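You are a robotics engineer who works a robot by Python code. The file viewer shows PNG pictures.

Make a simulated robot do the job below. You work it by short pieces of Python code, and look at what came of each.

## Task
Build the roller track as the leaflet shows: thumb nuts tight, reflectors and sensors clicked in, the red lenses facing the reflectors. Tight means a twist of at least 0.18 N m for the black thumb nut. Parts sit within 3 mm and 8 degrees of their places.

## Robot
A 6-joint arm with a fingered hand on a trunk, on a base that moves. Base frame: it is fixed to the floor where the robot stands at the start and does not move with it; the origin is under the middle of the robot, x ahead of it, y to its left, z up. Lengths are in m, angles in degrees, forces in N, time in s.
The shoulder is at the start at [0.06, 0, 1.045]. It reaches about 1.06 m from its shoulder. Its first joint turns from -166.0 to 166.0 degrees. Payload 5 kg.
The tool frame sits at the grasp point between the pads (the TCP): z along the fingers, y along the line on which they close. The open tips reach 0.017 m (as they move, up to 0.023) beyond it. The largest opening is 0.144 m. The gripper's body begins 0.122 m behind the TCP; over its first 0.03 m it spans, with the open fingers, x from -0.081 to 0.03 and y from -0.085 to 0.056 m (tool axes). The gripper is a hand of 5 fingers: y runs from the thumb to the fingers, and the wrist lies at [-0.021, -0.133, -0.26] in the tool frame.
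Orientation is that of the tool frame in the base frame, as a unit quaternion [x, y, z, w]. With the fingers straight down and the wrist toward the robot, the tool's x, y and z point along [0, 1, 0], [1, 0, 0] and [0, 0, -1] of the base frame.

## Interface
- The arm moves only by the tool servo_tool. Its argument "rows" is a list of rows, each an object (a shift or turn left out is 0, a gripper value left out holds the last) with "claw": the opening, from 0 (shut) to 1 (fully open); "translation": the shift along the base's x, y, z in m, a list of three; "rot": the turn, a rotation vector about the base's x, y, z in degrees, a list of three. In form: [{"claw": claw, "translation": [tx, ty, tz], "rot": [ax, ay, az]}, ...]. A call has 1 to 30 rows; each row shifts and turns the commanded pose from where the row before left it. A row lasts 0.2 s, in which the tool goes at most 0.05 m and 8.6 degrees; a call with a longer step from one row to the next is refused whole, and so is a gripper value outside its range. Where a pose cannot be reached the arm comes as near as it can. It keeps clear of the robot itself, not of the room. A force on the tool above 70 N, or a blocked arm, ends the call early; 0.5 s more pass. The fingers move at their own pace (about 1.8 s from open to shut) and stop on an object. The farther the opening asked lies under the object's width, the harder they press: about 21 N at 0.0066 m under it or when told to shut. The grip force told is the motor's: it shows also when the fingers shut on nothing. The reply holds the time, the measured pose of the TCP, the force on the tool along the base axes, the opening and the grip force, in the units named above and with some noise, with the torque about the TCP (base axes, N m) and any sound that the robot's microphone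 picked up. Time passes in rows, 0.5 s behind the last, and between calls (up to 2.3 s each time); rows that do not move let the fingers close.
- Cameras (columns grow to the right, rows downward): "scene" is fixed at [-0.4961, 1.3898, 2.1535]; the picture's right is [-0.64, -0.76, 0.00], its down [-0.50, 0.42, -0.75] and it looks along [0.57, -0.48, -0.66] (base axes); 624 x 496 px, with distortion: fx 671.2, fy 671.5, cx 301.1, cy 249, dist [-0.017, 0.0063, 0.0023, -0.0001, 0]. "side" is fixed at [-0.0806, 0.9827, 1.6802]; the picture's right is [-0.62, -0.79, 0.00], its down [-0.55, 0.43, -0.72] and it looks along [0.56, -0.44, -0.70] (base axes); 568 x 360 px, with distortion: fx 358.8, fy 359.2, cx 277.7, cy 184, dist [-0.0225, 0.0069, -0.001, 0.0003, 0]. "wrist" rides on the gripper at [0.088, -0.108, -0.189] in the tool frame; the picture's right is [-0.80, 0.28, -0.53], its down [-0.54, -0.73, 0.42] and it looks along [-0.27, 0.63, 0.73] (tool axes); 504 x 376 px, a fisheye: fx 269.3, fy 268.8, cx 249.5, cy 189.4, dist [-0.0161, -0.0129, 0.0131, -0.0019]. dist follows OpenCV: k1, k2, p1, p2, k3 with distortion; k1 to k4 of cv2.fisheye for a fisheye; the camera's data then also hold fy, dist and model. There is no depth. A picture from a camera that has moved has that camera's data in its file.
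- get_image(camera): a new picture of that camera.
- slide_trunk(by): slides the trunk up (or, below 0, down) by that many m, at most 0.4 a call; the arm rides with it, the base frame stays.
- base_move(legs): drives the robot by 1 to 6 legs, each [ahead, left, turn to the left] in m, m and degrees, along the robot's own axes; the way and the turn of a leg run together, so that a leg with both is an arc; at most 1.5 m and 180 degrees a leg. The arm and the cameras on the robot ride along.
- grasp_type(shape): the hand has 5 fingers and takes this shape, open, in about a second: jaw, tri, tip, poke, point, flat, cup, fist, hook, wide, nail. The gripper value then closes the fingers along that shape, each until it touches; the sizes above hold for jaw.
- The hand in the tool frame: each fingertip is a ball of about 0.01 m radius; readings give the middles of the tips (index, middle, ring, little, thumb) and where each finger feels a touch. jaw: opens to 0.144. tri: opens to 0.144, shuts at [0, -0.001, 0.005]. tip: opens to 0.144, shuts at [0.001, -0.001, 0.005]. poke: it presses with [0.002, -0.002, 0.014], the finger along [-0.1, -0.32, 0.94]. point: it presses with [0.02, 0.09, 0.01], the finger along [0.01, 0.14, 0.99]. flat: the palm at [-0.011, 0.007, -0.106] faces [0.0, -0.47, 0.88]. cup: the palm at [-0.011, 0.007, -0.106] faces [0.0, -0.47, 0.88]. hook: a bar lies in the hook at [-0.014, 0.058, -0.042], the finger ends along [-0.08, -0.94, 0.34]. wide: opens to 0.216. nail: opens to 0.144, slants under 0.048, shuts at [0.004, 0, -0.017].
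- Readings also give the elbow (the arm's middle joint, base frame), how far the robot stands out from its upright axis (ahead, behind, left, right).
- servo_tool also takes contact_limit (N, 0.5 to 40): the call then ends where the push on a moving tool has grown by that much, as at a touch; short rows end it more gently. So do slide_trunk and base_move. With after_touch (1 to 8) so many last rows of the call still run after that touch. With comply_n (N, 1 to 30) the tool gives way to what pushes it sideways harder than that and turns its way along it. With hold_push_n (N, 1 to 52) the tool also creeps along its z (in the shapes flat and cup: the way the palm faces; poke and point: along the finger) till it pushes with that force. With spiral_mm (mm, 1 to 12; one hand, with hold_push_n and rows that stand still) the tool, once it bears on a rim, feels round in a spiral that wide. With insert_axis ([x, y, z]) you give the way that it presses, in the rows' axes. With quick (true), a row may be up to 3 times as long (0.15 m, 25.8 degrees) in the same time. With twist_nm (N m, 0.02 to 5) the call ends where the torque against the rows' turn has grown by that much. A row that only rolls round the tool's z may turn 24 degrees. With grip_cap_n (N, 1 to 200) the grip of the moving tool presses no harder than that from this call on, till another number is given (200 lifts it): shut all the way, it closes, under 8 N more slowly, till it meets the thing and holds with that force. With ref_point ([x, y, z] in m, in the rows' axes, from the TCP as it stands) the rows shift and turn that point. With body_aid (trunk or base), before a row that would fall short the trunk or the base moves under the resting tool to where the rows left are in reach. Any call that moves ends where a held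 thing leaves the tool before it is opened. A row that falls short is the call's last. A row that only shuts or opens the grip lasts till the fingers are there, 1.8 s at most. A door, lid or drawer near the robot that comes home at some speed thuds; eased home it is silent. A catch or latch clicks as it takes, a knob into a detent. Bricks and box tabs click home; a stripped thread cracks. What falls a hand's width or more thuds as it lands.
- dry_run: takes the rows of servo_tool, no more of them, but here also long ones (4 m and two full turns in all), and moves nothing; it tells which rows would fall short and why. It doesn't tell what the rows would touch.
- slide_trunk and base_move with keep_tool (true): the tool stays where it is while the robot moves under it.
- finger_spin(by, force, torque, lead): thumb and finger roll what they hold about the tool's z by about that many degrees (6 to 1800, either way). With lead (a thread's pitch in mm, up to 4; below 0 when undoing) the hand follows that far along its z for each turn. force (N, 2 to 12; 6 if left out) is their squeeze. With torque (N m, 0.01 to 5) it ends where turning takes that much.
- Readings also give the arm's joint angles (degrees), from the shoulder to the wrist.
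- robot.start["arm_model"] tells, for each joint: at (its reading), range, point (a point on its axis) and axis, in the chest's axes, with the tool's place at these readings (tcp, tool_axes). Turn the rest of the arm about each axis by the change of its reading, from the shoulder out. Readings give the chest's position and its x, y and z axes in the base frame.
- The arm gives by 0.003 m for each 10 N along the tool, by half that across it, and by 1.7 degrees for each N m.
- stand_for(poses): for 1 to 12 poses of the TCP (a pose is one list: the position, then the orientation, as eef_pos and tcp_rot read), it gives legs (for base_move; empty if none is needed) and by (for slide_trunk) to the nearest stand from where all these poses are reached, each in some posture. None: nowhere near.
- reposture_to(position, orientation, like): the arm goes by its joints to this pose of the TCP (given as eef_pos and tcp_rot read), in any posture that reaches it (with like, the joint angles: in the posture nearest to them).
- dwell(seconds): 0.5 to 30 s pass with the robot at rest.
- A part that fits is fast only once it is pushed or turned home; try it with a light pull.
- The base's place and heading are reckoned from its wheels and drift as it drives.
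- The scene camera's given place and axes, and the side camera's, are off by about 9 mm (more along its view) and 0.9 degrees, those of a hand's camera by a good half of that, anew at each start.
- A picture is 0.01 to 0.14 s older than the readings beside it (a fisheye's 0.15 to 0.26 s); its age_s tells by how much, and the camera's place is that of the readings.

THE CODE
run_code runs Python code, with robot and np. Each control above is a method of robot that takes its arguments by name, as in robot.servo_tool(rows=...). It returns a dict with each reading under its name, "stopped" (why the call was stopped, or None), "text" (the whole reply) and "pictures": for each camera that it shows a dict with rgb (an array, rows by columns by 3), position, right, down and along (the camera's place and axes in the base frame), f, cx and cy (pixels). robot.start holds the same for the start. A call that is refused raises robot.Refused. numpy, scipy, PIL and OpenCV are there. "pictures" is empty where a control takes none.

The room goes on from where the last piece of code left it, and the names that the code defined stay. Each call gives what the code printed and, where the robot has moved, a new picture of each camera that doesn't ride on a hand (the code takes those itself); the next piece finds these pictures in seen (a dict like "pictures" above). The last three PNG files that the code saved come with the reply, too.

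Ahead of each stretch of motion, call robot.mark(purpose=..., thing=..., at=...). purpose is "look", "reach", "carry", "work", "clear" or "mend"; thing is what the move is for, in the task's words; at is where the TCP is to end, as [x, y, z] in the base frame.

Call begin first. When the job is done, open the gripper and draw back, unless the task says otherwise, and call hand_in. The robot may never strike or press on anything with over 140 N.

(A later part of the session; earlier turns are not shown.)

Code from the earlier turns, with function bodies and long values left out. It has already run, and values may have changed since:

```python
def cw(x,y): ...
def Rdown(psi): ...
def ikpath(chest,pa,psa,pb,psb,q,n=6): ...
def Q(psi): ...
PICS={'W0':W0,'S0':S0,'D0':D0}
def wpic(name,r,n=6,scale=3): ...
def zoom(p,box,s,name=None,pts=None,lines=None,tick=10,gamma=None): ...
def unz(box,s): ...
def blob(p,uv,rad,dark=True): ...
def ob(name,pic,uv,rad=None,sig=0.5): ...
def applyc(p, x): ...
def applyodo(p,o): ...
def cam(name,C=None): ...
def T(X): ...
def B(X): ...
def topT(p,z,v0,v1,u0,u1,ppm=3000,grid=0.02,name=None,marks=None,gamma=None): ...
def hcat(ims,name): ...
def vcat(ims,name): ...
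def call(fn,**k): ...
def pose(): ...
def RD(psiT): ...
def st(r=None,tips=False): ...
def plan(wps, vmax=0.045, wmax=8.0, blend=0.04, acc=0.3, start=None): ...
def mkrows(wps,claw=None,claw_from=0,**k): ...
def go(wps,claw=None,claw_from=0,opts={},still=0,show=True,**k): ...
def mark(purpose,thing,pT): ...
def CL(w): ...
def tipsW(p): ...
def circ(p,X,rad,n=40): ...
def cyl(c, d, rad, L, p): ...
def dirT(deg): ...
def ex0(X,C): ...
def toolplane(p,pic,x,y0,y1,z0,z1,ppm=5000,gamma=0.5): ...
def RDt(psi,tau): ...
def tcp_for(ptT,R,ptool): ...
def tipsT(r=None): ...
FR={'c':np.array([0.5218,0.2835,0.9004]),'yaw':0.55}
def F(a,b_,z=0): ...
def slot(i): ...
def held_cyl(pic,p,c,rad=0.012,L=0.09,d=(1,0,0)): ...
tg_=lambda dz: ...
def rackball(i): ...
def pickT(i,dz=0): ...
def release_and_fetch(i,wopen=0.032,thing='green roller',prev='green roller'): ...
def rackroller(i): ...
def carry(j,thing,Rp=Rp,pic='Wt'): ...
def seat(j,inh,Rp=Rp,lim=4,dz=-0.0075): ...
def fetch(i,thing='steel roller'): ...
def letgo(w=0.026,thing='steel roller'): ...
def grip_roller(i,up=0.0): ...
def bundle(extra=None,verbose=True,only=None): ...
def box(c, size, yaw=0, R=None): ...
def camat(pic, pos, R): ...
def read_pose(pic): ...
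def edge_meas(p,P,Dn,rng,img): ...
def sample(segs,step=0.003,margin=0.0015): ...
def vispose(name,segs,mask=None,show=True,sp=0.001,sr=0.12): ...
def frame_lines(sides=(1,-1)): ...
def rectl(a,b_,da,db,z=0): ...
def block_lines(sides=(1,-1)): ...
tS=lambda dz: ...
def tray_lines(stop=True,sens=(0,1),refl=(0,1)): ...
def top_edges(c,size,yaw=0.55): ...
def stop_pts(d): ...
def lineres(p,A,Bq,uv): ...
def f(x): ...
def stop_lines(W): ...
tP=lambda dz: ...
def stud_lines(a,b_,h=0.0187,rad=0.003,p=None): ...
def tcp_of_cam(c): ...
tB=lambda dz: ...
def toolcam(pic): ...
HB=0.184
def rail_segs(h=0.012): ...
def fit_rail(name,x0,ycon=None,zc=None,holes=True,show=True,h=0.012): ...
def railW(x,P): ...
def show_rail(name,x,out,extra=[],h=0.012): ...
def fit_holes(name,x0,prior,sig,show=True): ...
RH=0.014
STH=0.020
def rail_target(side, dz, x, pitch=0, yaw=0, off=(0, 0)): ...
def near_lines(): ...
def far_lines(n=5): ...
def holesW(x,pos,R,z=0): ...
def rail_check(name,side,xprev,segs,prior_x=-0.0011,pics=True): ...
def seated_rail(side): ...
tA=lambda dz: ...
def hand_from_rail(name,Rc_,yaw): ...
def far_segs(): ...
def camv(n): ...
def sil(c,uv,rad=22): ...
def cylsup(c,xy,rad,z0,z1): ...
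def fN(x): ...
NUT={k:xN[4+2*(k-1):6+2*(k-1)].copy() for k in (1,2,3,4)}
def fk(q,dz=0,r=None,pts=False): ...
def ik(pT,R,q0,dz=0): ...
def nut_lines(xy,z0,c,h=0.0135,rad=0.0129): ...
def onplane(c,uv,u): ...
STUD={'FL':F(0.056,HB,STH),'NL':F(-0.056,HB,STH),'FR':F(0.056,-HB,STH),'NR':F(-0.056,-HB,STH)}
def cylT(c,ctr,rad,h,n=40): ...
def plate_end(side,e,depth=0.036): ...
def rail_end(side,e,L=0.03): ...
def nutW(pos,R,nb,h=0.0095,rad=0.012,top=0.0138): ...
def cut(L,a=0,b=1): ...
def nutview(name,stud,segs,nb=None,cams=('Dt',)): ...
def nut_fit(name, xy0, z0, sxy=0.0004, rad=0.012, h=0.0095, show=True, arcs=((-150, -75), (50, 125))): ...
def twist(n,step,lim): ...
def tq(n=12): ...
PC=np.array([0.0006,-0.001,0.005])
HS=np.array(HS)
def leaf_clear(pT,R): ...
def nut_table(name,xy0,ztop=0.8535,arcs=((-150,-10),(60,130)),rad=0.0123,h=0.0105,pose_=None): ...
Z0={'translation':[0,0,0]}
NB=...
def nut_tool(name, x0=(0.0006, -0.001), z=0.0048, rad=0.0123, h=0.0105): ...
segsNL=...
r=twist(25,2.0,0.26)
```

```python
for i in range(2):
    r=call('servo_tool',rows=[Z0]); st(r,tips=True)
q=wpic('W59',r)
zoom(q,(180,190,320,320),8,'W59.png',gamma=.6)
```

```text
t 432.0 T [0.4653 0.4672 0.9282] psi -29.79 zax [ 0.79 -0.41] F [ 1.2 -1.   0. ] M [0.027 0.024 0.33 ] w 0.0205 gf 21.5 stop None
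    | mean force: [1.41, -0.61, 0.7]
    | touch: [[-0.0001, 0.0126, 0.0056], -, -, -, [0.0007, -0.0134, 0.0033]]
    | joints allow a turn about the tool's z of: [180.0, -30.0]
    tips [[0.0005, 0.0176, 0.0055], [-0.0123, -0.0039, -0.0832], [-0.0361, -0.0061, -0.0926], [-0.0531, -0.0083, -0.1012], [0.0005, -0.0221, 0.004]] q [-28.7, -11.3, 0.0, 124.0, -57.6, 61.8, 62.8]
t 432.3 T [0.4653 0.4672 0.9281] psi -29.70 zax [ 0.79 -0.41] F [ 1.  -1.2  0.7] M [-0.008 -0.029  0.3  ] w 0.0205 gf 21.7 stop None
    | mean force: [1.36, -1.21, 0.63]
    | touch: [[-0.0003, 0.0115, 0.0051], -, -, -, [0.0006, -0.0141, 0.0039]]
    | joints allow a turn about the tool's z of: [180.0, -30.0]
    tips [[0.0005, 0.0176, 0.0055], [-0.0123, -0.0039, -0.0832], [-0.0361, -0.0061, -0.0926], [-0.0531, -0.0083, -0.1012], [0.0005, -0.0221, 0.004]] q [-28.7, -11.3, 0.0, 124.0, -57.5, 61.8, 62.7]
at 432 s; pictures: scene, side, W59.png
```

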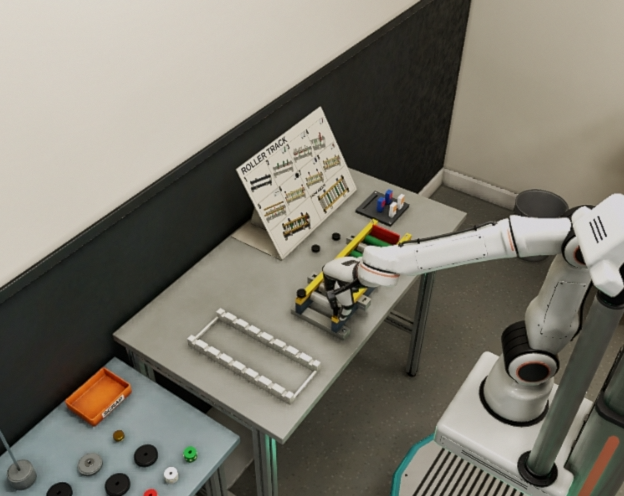

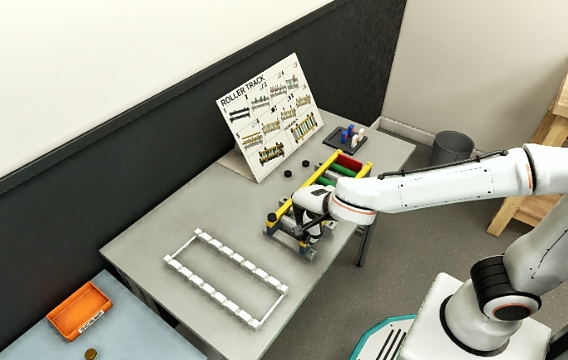

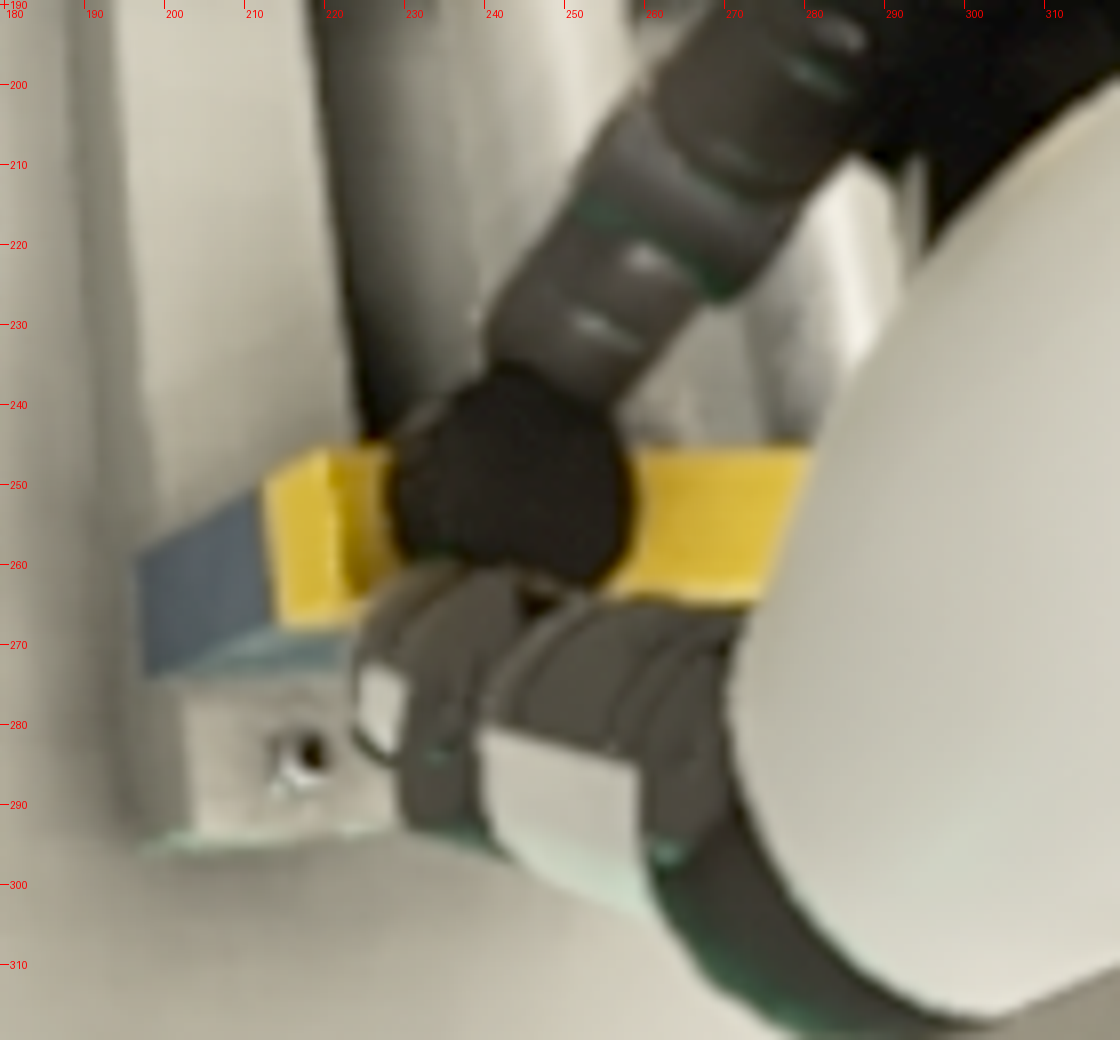

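```python
def boxes():
    Bx={}
    for s_ in (1,-1):
        Bx['rail%d'%s_]=((s_*0.056,0,(RH-0.06)/2),(0.008,0.2,(RH+0.06)/2))
        for b_ in (0.09,-0.11): Bx['blk%d_%.2f'%(s_,b_)]=((s_*0.078,b_,-0.03),(0.014,0.014,0.03))
    Bx['stop']=((0,-0.1625,0.008),(0.044,0.003,0.021)); Bx['rollers']=((0,0.01,-0.01),(0.046,0.153,0.0155))
    return Bx
def clearF(pT,R,hs=None,extra={},skip=()):
    hs=HS if hs is None else hs
    P=pT+T(R.apply(hs[:,:3]))-FR['c']; L=np.c_[P@dirT(FR['yaw']),P@dirT(FR['yaw']+90),P[:,2]]; best=(9,)
    for k,(c,h) in {**boxes(),**extra}.items():
        if k in skip: continue
        d=np.linalg.norm(np.maximum(np.abs(L-c)-h,0),axis=1)-hs[:,3]
        if d.min()<best[0]: best=(round(float(d.min()),4),k,hs[d.argmin(),:3].tolist())
    return best
for k in (2,1):
    for psi in (30,15,0,-15,-30,-45,-60,-75):
        Rn=RDt(psi,1.0); tgt=tcp_for([*NUT[k],0.853],Rn,PC)
        print(k,psi,leaf_clear(tgt,Rn),clearF(tgt,Rn))
for k in ('FR','NR'):
    for psi in (45,30,15,0,-15,-30,-45):
        Rn=RDt(psi,0.5); tgt=tcp_for([*STUD[k][:2],0.9235],Rn,PC)
        hs=np.array([(x,0.021,0.006,0.010) for x in (-0.008,0.008)]+[(x,0.032,-0.015,0.011) for x in (-0.006,0.006)]+[(x,-0.023,0.004,0.011) for x in (-0.011,0.011)]+[(x,-0.033,-0.015,0.013) for x in (-0.008,0.008)])
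        q1,e1=ik(tgt,Rn,[20,0,0,110,0,45,-30])
        print(k,psi,clearF(tgt,Rn,hs,skip=('rail1','rail-1'))[:2],np.round(q1).tolist())
```

```text
2 30 (0.0145, [0.0, 0.029, 0.006]) (0.0337, 'blk1_-0.11', [0.0, -0.04, -0.03])
2 15 (0.0118, [0.0, 0.029, 0.006]) (0.0353, 'blk1_-0.11', [0.0, -0.04, -0.03])
2 0 (0.0109, [0.0, 0.029, 0.006]) (0.0411, 'blk1_-0.11', [0.0, -0.04, -0.03])
2 -15 (0.0121, [0.0, 0.029, 0.006]) (0.0446, 'rail1', [0.0, -0.045, -0.08])
2 -30 (0.0151, [0.0, 0.029, 0.006]) (0.0488, 'rail1', [0.0, -0.045, -0.08])
2 -45 (0.0199, [0.0, 0.029, 0.006]) (0.0514, 'blk1_-0.11', [-0.062, 0.02, -0.08499999999999999])
2 -60 (0.0261, [0.0, 0.029, 0.006]) (0.0421, 'blk1_-0.11', [-0.062, 0.02, -0.08499999999999999])
2 -75 (0.0333, [0.0, 0.029, 0.006]) (0.0368, 'blk1_-0.11', [-0.062, 0.02, -0.08499999999999999])
1 30 (0.0342, [0.0, 0.029, 0.006]) (0.0236, 'blk1_-0.11', [0.0, -0.04, -0.03])
1 15 (0.0314, [0.0, 0.029, 0.006]) (0.0137, 'blk1_-0.11', [0.0, -0.04, -0.03])
1 0 (0.0301, [0.003, 0.045, -0.025]) (0.0059, 'blk1_-0.11', [0.0, -0.04, -0.03])
1 -15 (0.0309, [0.003, 0.045, -0.025]) (0.0039, 'blk1_-0.11', [0.0, -0.04, -0.03])
1 -30 (0.0343, [0.003, 0.045, -0.025]) (0.0078, 'blk1_-0.11', [0.0, -0.04, -0.03])
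1 -45 (0.0397, [0.0, 0.029, 0.006]) (0.0141, 'blk1_-0.11', [0.0, -0.04, -0.03])
1 -60 (0.0459, [0.0, 0.029, 0.006]) (0.0222, 'blk1_-0.11', [0.0, -0.04, -0.03])
1 -75 (0.0532, [0.0, 0.029, 0.006]) (0.029, 'rail1', [-0.062, 0.02, -0.08499999999999999])
FR 45 (0.0125, 'stop') [36.0, 26.0, 0.0, 78.0, 14.0, 87.0, -117.0]
FR 30 (0.0092, 'stop') [35.0, 20.0, 0.0, 87.0, 19.0, 72.0, -102.0]
FR 15 (0.0029, 'stop') [34.0, 15.0, 0.0, 94.0, 21.0, 59.0, -84.0]
FR 0 (-0.0031, 'stop') [31.0, 11.0, 0.0, 100.0, 17.0, 47.0, -62.0]
FR -15 (-0.0084, 'stop') [28.0, 8.0, 0.0, 103.0, 5.0, 38.0, -33.0]
FR -30 (-0.011, 'stop') [24.0, 7.0, 0.0, 105.0, -16.0, 36.0, 1.0]
FR -45 (-0.007, 'stop') [20.0, 7.0, 0.0, 104.0, -37.0, 43.0, 31.0]
NR 45 (-0.0085, 'stop') [43.0, 12.0, 0.0, 98.0, 14.0, 87.0, -127.0]
NR 30 (-0.0088, 'stop') [43.0, 7.0, 0.0, 105.0, 20.0, 75.0, -112.0]
NR 15 (-0.0041, 'stop') [42.0, 2.0, 0.0, 111.0, 23.0, 62.0, -95.0]
NR 0 (0.0013, 'stop') [40.0, -3.0, 0.0, 116.0, 22.0, 49.0, -74.0]
NR -15 (0.0073, 'stop') [36.0, -7.0, 0.0, 120.0, 13.0, 39.0, -47.0]
NR -30 (0.0133, 'stop') [31.0, -9.0, 0.0, 122.0, -7.0, 34.0, -11.0]
NR -45 (0.009, 'stop') [25.0, -9.0, 0.0, 122.0, -31.0, 38.0, 24.0]
at 432 s; pictures: none, as the robot has not moved
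```

```python
p0=T(pose()[0])
mark('clear','thumb nut 2',p0+[0,0,0.035])
r=call('servo_tool',rows=[{'claw':CL(0.038)}]); st(r)
Rn=RDt(10,1.0); tgt=tcp_for([*NUT[2],0.853],Rn,PC)
mark('reach','thumb nut 3',tgt)
wps=[(p0+[0.003,-0.002,0.045],None),((0.62,0.29,0.975),RDt(5,1)),((tgt[0]-0.004,tgt[1]+0.004,0.945),Rn),((tgt[0],tgt[1],0.876),Rn)]
vm=[0.03,0.04,0.04,0.025]
pl,_,_=plan(wps,vmax=vm,blend=0.03)
print([(leaf_clear(T(pp),RR)[0],clearF(T(pp),RR)[0]) for pp,RR,s_ in pl])
r=go(wps,vmax=vm,blend=0.03)
q=wpic('W60',r)
x,nt,pos,R=nut_table('W60',NUT[2])
```

```text
t 433.8 T [0.4649 0.4674 0.9278] psi -30.20 zax [ 0.69 -0.46] F [ 0.2 -0.7 -0.1] M [-0.012 -0.007  0.04 ] w 0.0379 gf 0.1 stop None
    | mean force: [0.68, -0.06, 0.39]
    | joints allow a turn about the tool's z of: [180.0, -30.0]
[(0.2801, 0.0111), (0.2858, 0.0249), (0.2794, 0.0412), (0.2489, 0.0419), (0.2201, 0.0444), (0.1931, 0.0433), (0.1688, 0.0464), (0.1472, 0.0429), (0.1218, 0.0399), (0.0919, 0.0446), (0.0608, 0.0562), (0.0435, 0.0484), (0.0316, 0.0435), (0.0236, 0.0384), (0.0197, 0.0372)]
t 437.3 T [0.6973 0.227  0.8762] psi 9.81 zax [0.9 0.2] F [ 0.  -0.2 -0.6] M [-0.004  0.022 -0.02 ] w 0.0379 gf 0.1 stop None
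    | joints allow a turn about the tool's z of: [10.0, -80.0]
W60 nut [0.6932 0.2303] in tool mm [ 3.8 -3.3 23.2] n 32 med 0.23
at 437 s; pictures: scene, side, W60.png
```

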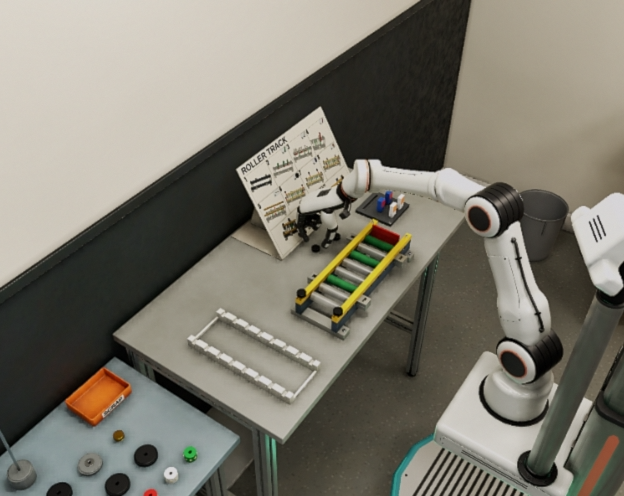

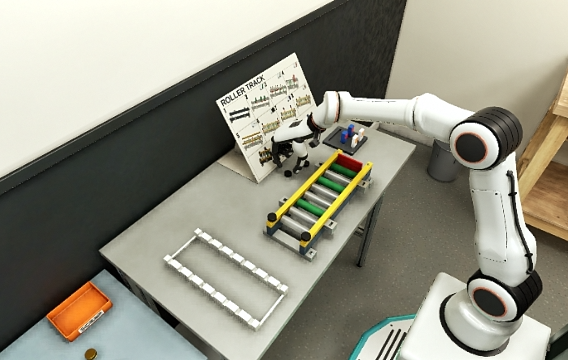

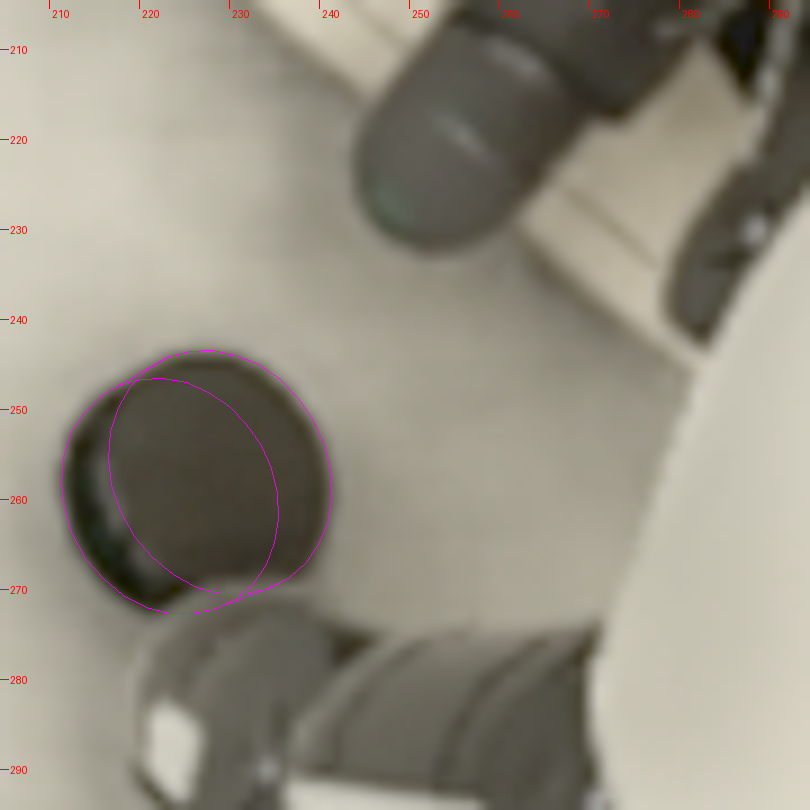

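```python
q=wpic('W61',r)
x,nt,pos,R=nut_table('W61',NUT[2]); print(T(pos))
tgt=tcp_for([*x,0.853],Rn,PC)
r=go([((tgt[0],tgt[1],0.862),Rn),((tgt[0],tgt[1],0.853),Rn)],start=(pos,R),vmax=[0.005,0.0012],acc=1,blend=0,opts=dict(contact_limit=2))
q=wpic('W62',r)
x,nt,pos,R=nut_table('W62',x)
```

```text
W61 nut [0.6932 0.2303] in tool mm [ 3.8 -3.3 23.2] n 32 med 0.23
[0.6968 0.227  0.8768]
t 439.5 T [0.6925 0.2301 0.8581] psi 10.16 zax [0.9  0.21] F [-0.5 -0.9 -0.3] M [-0.012 -0.007  0.02 ] w 0.0382 gf 0.1 stop stopped in row 9: the force on the tool changed by as much as was asked; the commanded pose now lies on the row's line, as far along as the tool got
    | touch: [-, -, -, -, [0.0049, -0.0349, 0.0181]]
    | joints allow a turn about the tool's z of: [10.0, -80.0]
    | stopped in row 9: the force on the tool changed by as much as was asked; the commanded pose now lies on the row's line, as far along as the tool got
W62 nut [0.6923 0.2302] in tool mm [-0.6 -0.8  4.8] n 32 med 0.24
at 440 s; pictures: scene, side, W61.png, W62.png
```

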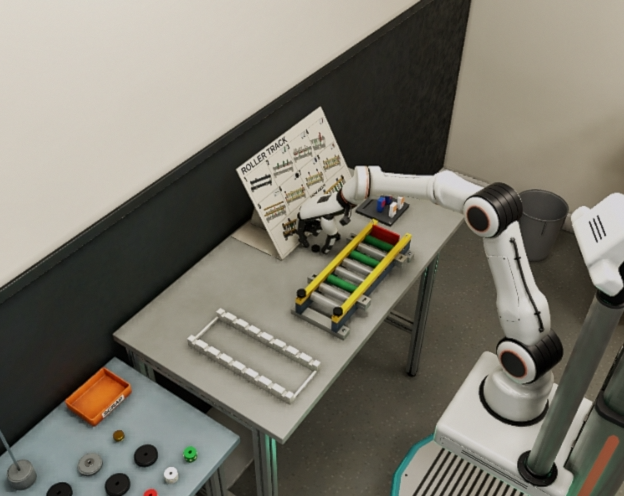

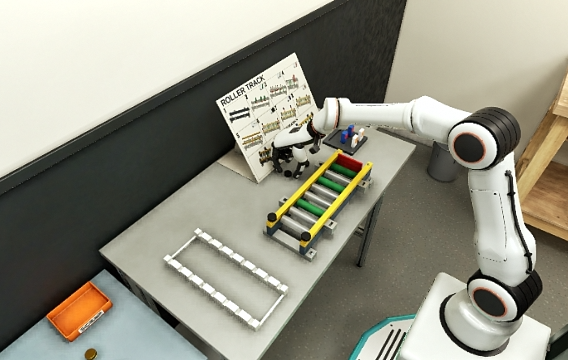

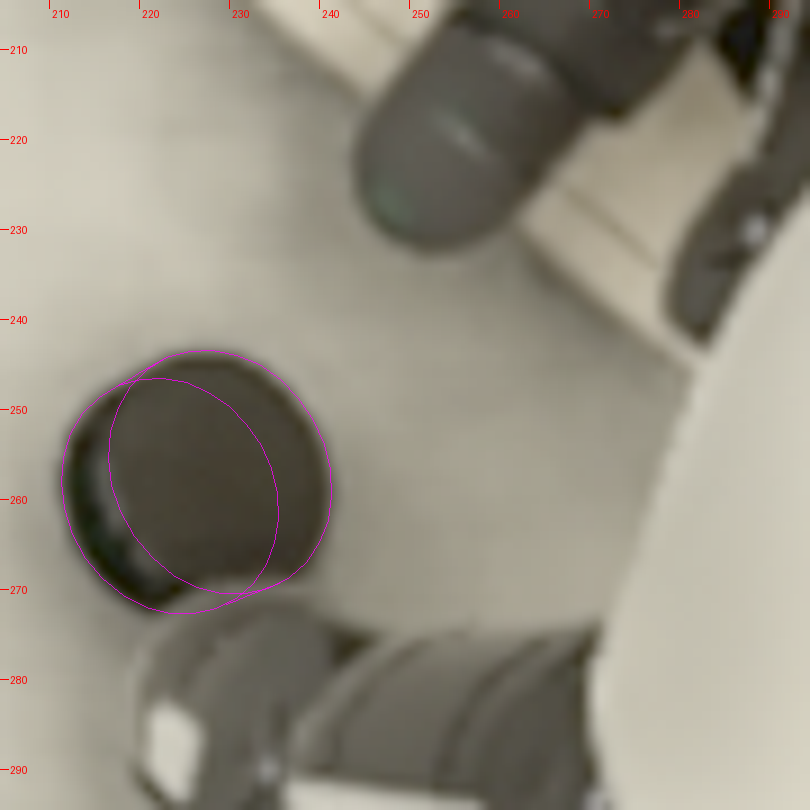

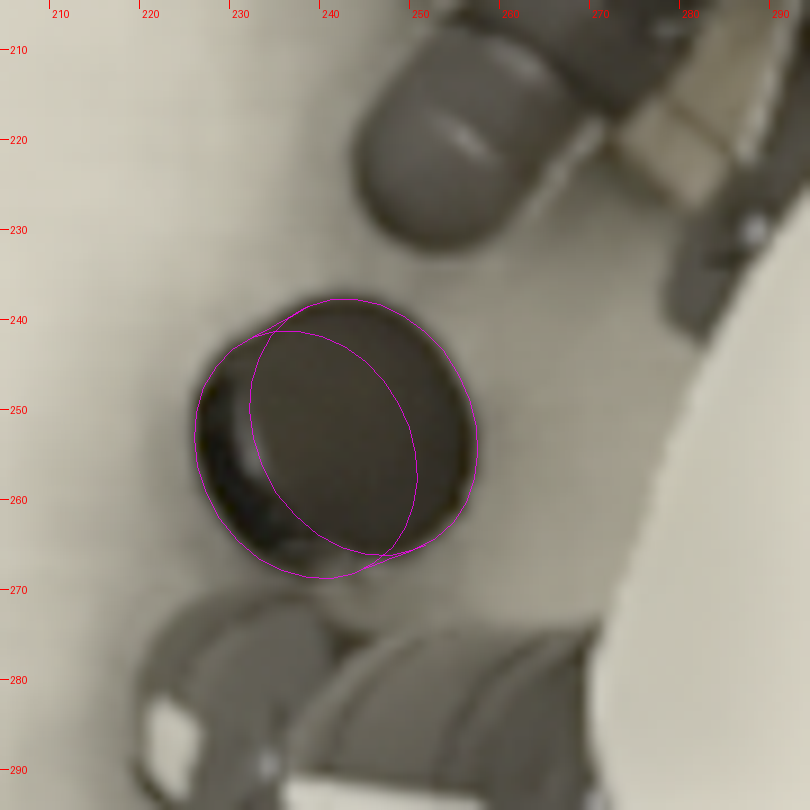

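```python
r=call('servo_tool',rows=[Z0,Z0,{'claw':0.0},Z0,Z0],grip_cap_n=7,hold_push_n=2); st(r,tips=True)
ok=r['grasp_force']>5 and r['grip_width']>0.016
if ok:
    p0=T(pose()[0]); s=STUD['FR']; Rp=RDt(30,0.8)
    tp=tcp_for(s+[0,-0.0005,0.006],Rp,NB)
    mark('carry','thumb nut 3',tp-[0,0,0.008])
    wps=[(p0+[0,0,0.018],None),(p0+[-0.012,-0.015,0.095],RDt(14,1)),((tp[0]+0.012,tp[1]+0.006,0.968),Rp),(tp,Rp)]
    vm=[0.01,0.03,0.035,0.012]
    pl,_,_=plan(wps,vmax=vm,blend=0.03); print([clearF(T(pp),RR)[0] for pp,RR,s_ in pl],len(pl))
    r=go(wps,vmax=vm,blend=0.03,acc=0.35); st(r,tips=True)
    q=wpic('W63',r)
```

```text
t 441.8 T [0.6928 0.2305 0.8578] psi 10.16 zax [0.9  0.21] F [0.1 0.2 0.8] M [ 0.003  0.051 -0.01 ] w 0.0216 gf 7.2 stop None
    | mean force: [-0.42, -0.41, 1.73]
    | touch: [[0.0018, 0.0109, 0.0055], -, -, -, [-0.0015, -0.0163, 0.0061]]
    | joints allow a turn about the tool's z of: [10.0, -80.0]
    tips [[0.0012, 0.0193, 0.0059], [-0.012, -0.0051, -0.0808], [-0.0347, -0.0089, -0.0915], [-0.0522, -0.0085, -0.0986], [-0.0002, -0.0237, 0.0043]] q [15.8, 24.2, 0.0, 91.8, 20.4, 37.9, -56.9]
[0.0361, 0.0361, 0.0359, 0.0393, 0.0395, 0.0419, 0.0386, 0.0318, 0.0223, 0.027, 0.024, 0.0198, 0.0179] 13
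t 445.4 T [0.5809 0.1013 0.9453] psi 29.72 zax [0.8 0.1] F [0.6 0.  0.8] M [0.003 0.01  0.02 ] w 0.021 gf 7.2 stop None
    | touch: [[0.0021, 0.0109, 0.0054], -, -, -, [-0.0013, -0.0138, 0.0039]]
    | joints allow a turn about the tool's z of: [180.0, -60.0]
t 445.4 T [0.5809 0.1013 0.9453] psi 29.72 zax [0.8 0.1] F [0.6 0.  0.8] M [0.003 0.01  0.02 ] w 0.021 gf 7.2 stop None
    | touch: [[0.0021, 0.0109, 0.0054], -, -, -, [-0.0013, -0.0138, 0.0039]]
    | joints allow a turn about the tool's z of: [180.0, -60.0]
    tips [[0.0012, 0.0193, 0.0059], [-0.0121, -0.0028, -0.0841], [-0.0355, -0.0068, -0.0935], [-0.0524, -0.0085, -0.0995], [0.0003, -0.024, 0.0034]] q [35.4, 19.4, 0.0, 85.9, 17.9, 74.1, -100.7]
at 445 s; pictures: scene, side, W63.png
```

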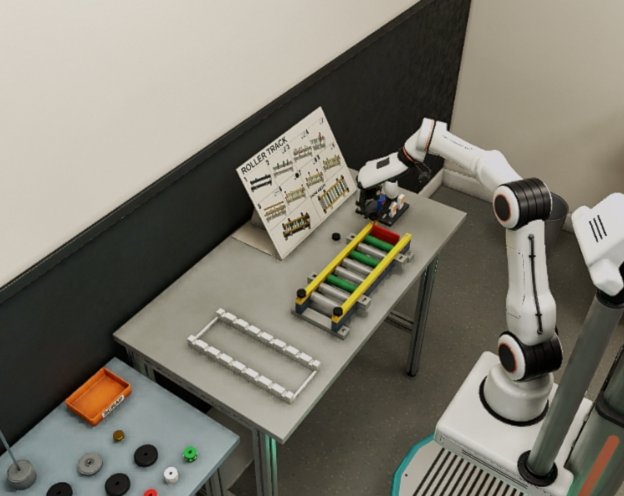

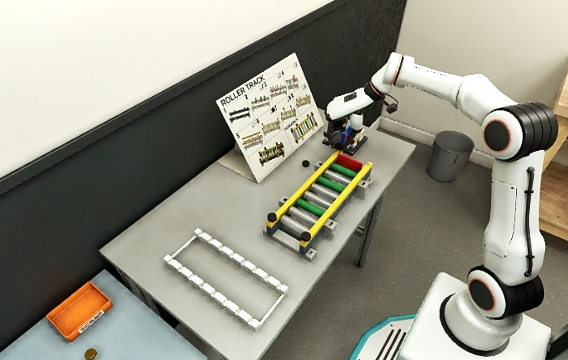

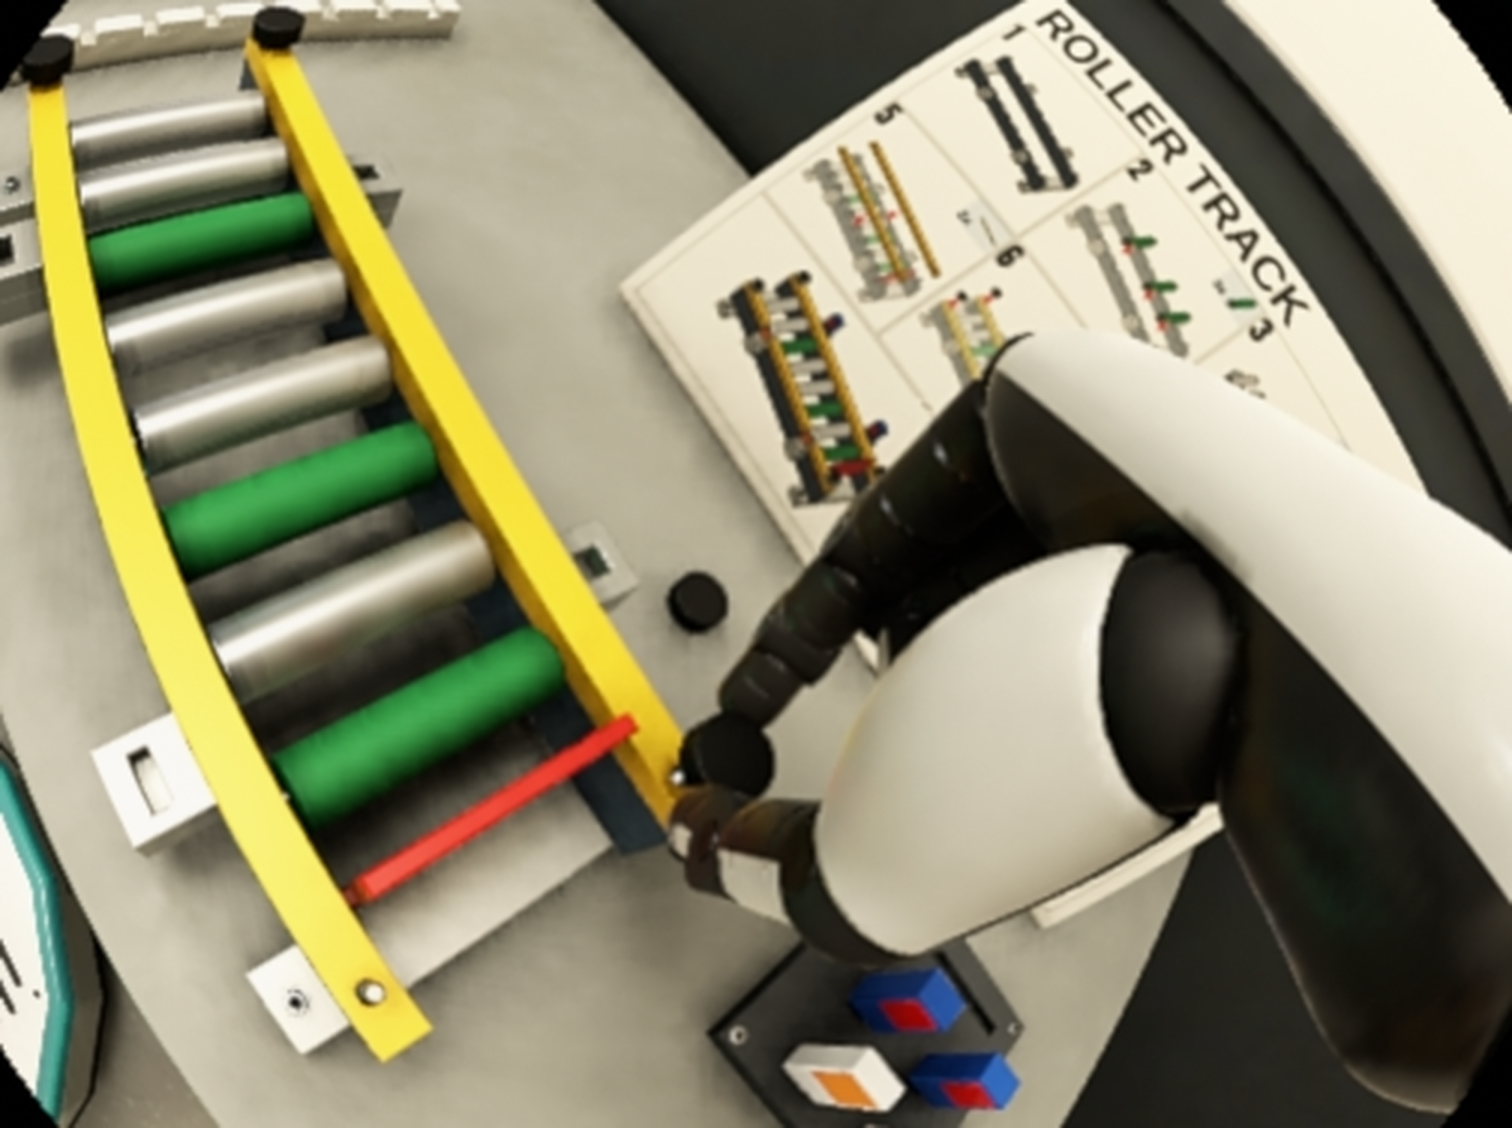

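```python
segsFR=[B([F(-0.066,-0.096),F(-0.092,-0.096),F(-0.092,-0.124),F(-0.066,-0.124)]),B([F(0.076,-0.096),F(0.092,-0.096),F(0.092,-0.124),F(0.076,-0.124)]),
        B([F(0.048,-0.2,-0.005),F(0.048,-0.2,-0.036)]),B([F(0.048,-0.168,0),F(0.048,-0.198,0)]),B([F(0.064,-0.13,RH),F(0.064,-0.165,RH)]),B([F(0.064,-0.08,RH),F(0.064,0.04,RH)]),
        B([F(-0.064,-0.2,RH),F(-0.048,-0.2,RH)]),B([F(0.078,0.076),F(0.092,0.076),F(0.092,0.104)])]
p,pos,R=vispose('W63',segsFR,sr=0.05); nx=nut_tool('W63')
nb=np.r_[nx,0.0192]
print('nut bottom - stud top',np.round((T(pos+R.apply(nb))-STUD['FR'])*1000,1), 'by reading',np.round((T(read_pose(PICS['W63'])[0]+R.apply(nb))-STUD['FR'])*1000,1))
zoom(p,(20,160,290,376),6,'a.png',lines=segsFR+nutW(pos,R,nb,h=0.0105,rad=0.0123,top=0.0144)+stud_lines(0.056,-HB,STH,p=p)+stud_lines(-0.056,-HB,STH,p=p),gamma=.7)
zoom(p,(200,230,270,290),16,'b.png',lines=nutW(pos,R,nb,h=0.0105,rad=0.0123,top=0.0144)+stud_lines(0.056,-HB,STH,p=p),gamma=.7)
```

```text
W63 n 105 med 0.14 shift mm [ 0.89 -1.32 -0.04] deg [-0.02  0.    0.16] TCP [0.582  0.0992 0.9451]
W63 nut axis in tool mm [-0.36 -0.21] n 28 med 0.29
nut bottom - stud top [ 1.8 -1.2  6.6] by reading [0.9 0.1 6.7]
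at 445 s; pictures: a.png, b.png
```

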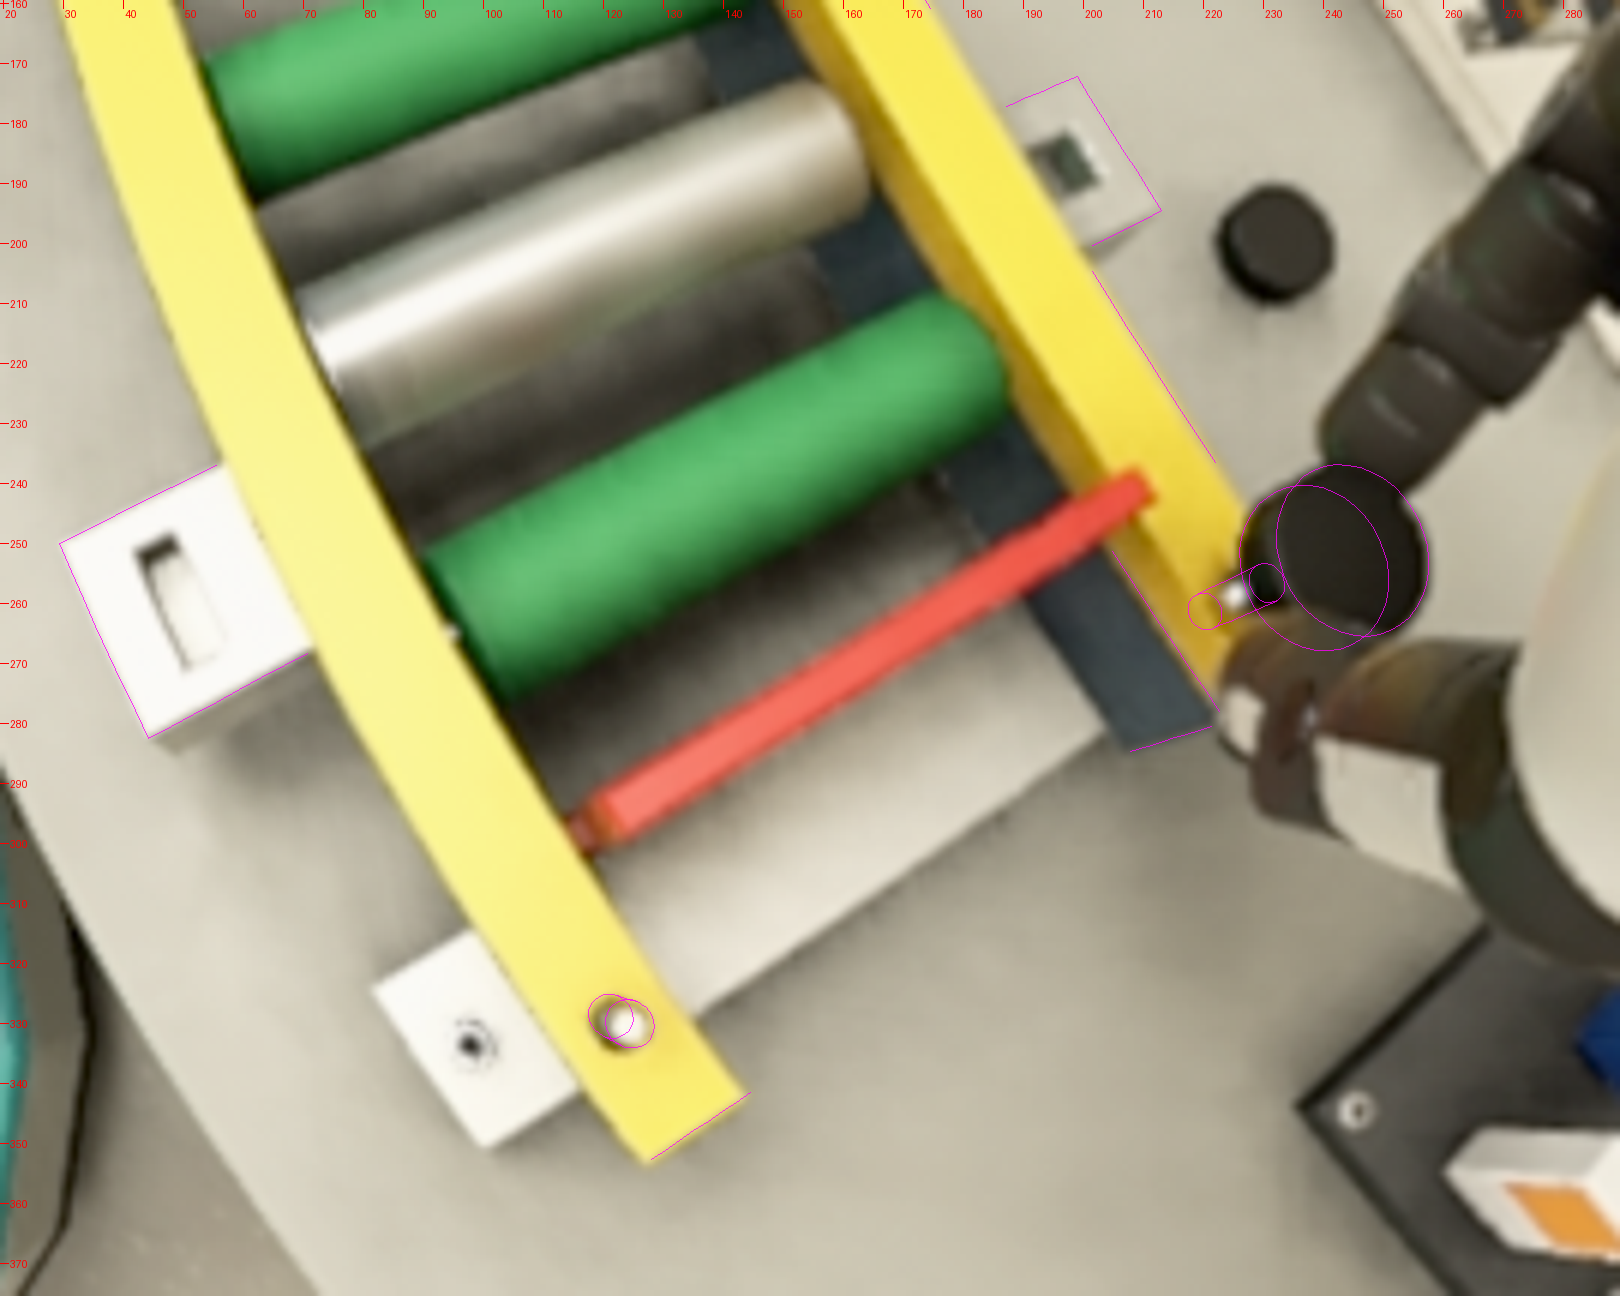

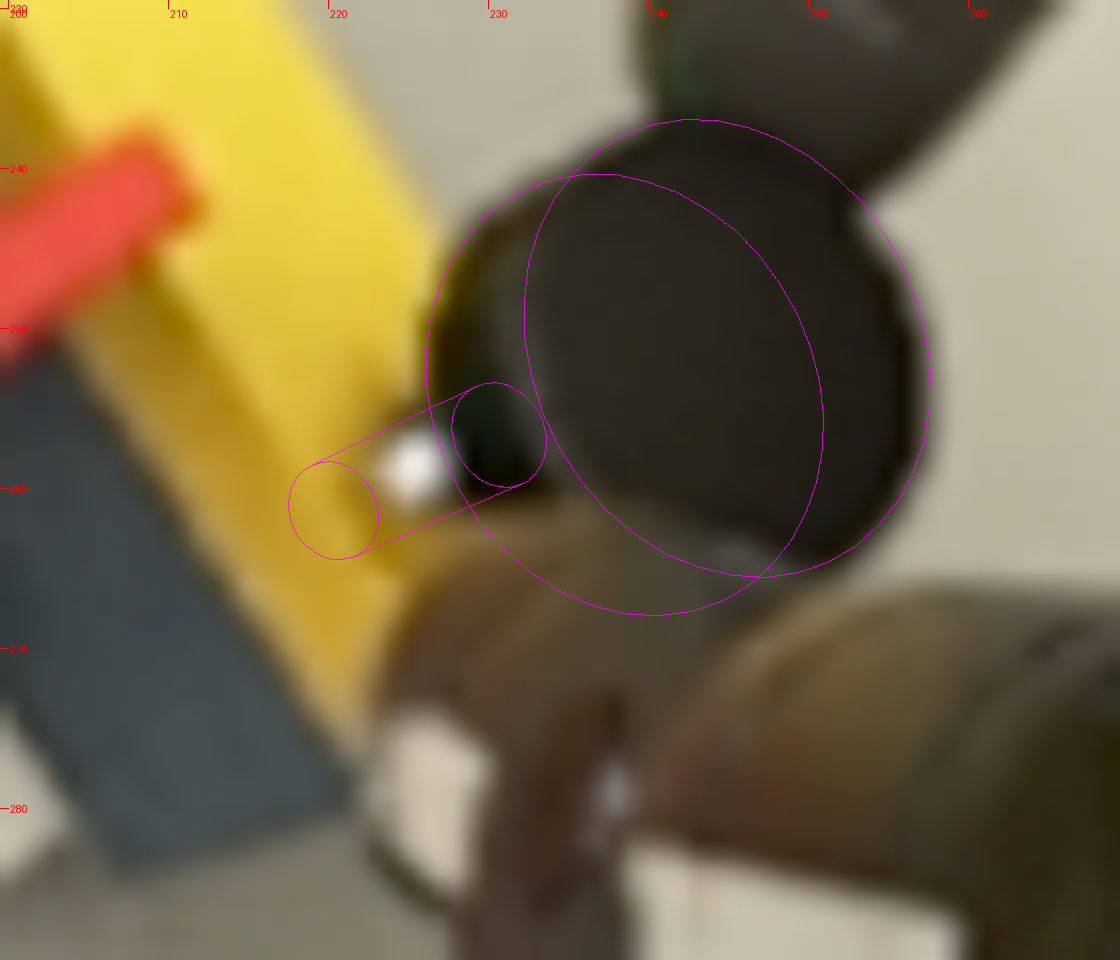

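```python
print('commanded',tp)
d=B([-0.0003,0.0003,-0.002])
rows=[{'translation':d.tolist()}]+[{'translation':[0,0,-0.0015]}]*2+[{'translation':[0,0,-0.001]}]*7
r=call('servo_tool',rows=rows,contact_limit=2); st(r)
mark('work','thumb nut 3',T(pose()[0])-[0,0,0.009])
r=call('servo_tool',rows=[Z0]*4,hold_push_n=3); st(r,tips=True)
pos,R=nutview('W64','FR',segsFR); nx=nut_tool('W64')
```

```text
commanded [0.5813 0.0992 0.9445]
t 447.9 T [0.5821 0.1005 0.9373] psi 29.72 zax [0.55 0.15] F [-0.1 -1.7 -0.4] M [-0.053 -0.006 -0.02 ] w 0.0209 gf 6.7 stop stopped in row 10: the force on the tool changed by as much as was asked; the commanded pose now lies on the row's line, as far along as the tool got
    | touch: [[0.0023, 0.0107, 0.006], -, -, -, [-0.0003, -0.0143, 0.0047]]
    | joints allow a turn about the tool's z of: [180.0, -60.0]
    | stopped in row 10: the force on the tool changed by as much as was asked; the commanded pose now lies on the row's line, as far along as the tool got
t 448.8 T [0.5822 0.1006 0.9368] psi 29.72 zax [0.8 0.1] F [-1.5 -2.1  3.2] M [-0.012  0.034 -0.02 ] w 0.0209 gf 6.9 stop None
    | mean force: [-0.53, -1.63, 2.23]
    | touch: [[0.0023, 0.0107, 0.0049], -, -, -, [-0.0013, -0.0151, 0.0035]]
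    | joints allow a turn about the tool's z of: [190.0, -60.0]
    tips [[0.0012, 0.0193, 0.0059], [-0.0121, -0.0028, -0.0841], [-0.0355, -0.0068, -0.0935], [-0.0524, -0.0085, -0.0995], [0.0003, -0.024, 0.0034]] q [35.4, 19.7, 0.0, 86.9, 18.8, 72.8, -101.2]
W64 n 99 med 0.2 shift mm [ 0.45 -0.26  0.28] deg [-0.03  0.    0.04] TCP [0.5816 0.1004 0.9365]
nut bottom - stud top [ 0.4  0.6 -2.1]
W64 nut axis in tool mm [-0.77 -0.23] n 28 med 0.31
at 449 s; pictures: scene, side, W64.png
```

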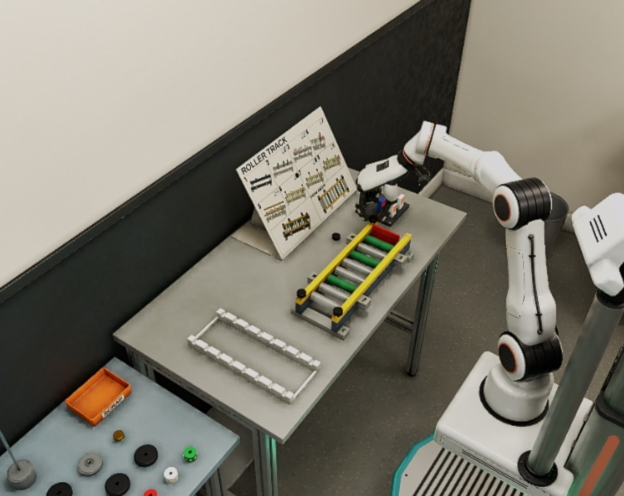

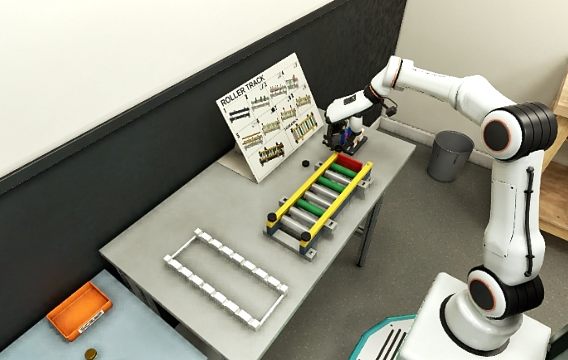

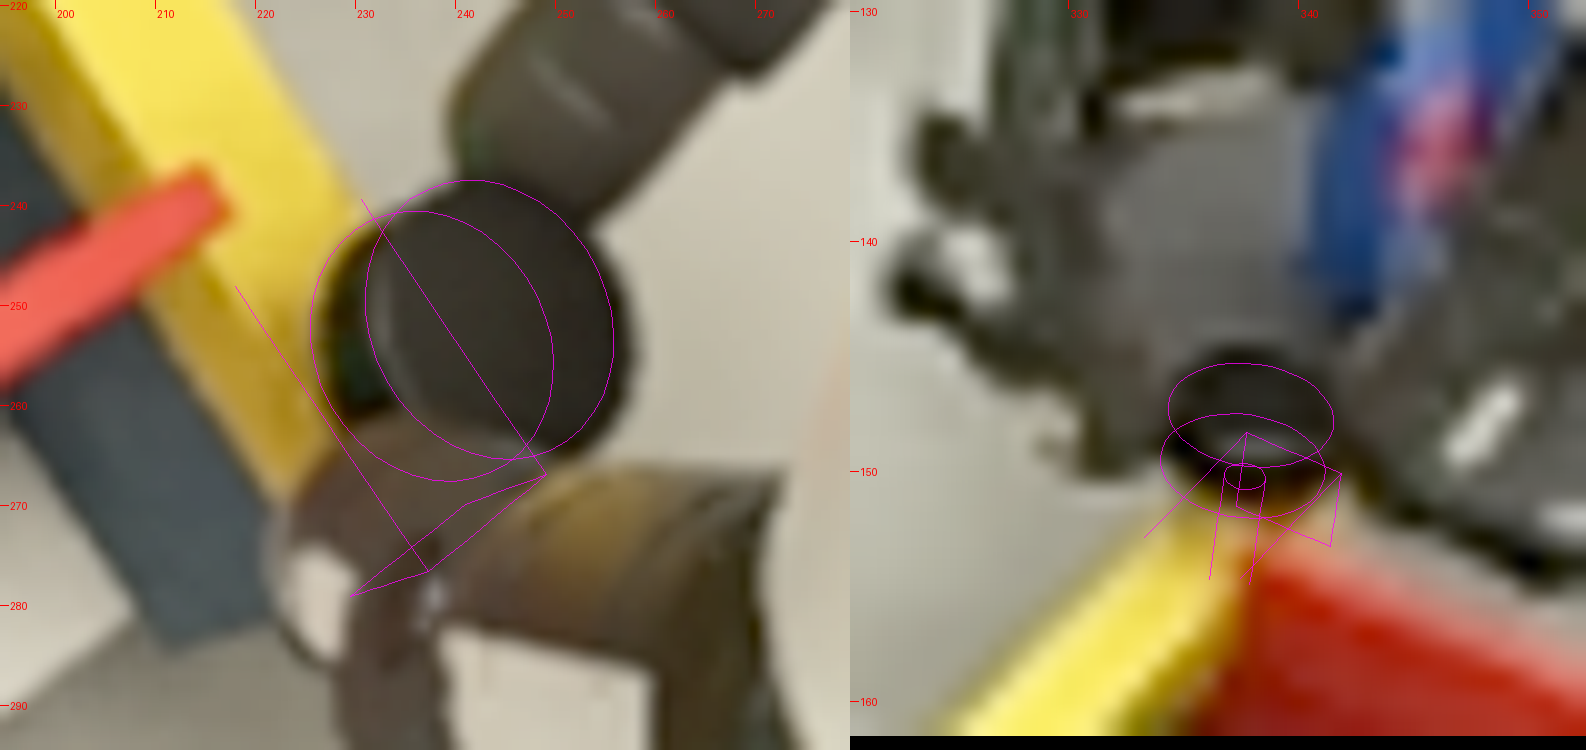

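```python
r=call('servo_tool',rows=[{'translation':B([-0.0005,-0.0005,0]).tolist()}])
r=call('finger_spin',by=1300,force=10,lead=1.7); st(r,tips=True)
pos,R=nutview('W65','FR',segsFR)
x,c,P=nut_fit('W65',STUD['FR'][:2]+[0.0004,-0.0005],0.930,sxy=0.00005,arcs=((-115,-50),(55,130)))
```

```text
t 526.1 T [0.5667 0.0731 0.9346] psi -72.69 zax [-0.54 -1.73] F [ 0.5  0.3 -0.8] M [-0.012 -0.007 -0.02 ] w 0.0002 gf 9.0 stop the grip shut on nothing
    | mean force: [-0.14, 0.13, -0.06]
    | fingers rolled: 1059.0
    | strokes: 25
    | stopped: the grip shut on nothing
    tips [[0.002, 0.0051, 0.0058], [-0.0119, -0.0025, -0.0832], [-0.0354, -0.0062, -0.093], [-0.0524, -0.0085, -0.0995], [-0.0008, -0.0119, 0.0043]] q [15.7, 12.0, 0.0, 97.5, -57.8, 64.6, 58.0]
W65 n 38 med 0.07 shift mm [-0.2   0.31  1.6 ] deg [ 0. -0.  0.] TCP [0.5661 0.0729 0.9365]
nut bottom - stud top [-14.3 -26.8  -2. ]
W65 nut top [0.5809 0.0995 0.9303] n 16 med 0.5
at 526 s; pictures: scene, side, W65.png
```

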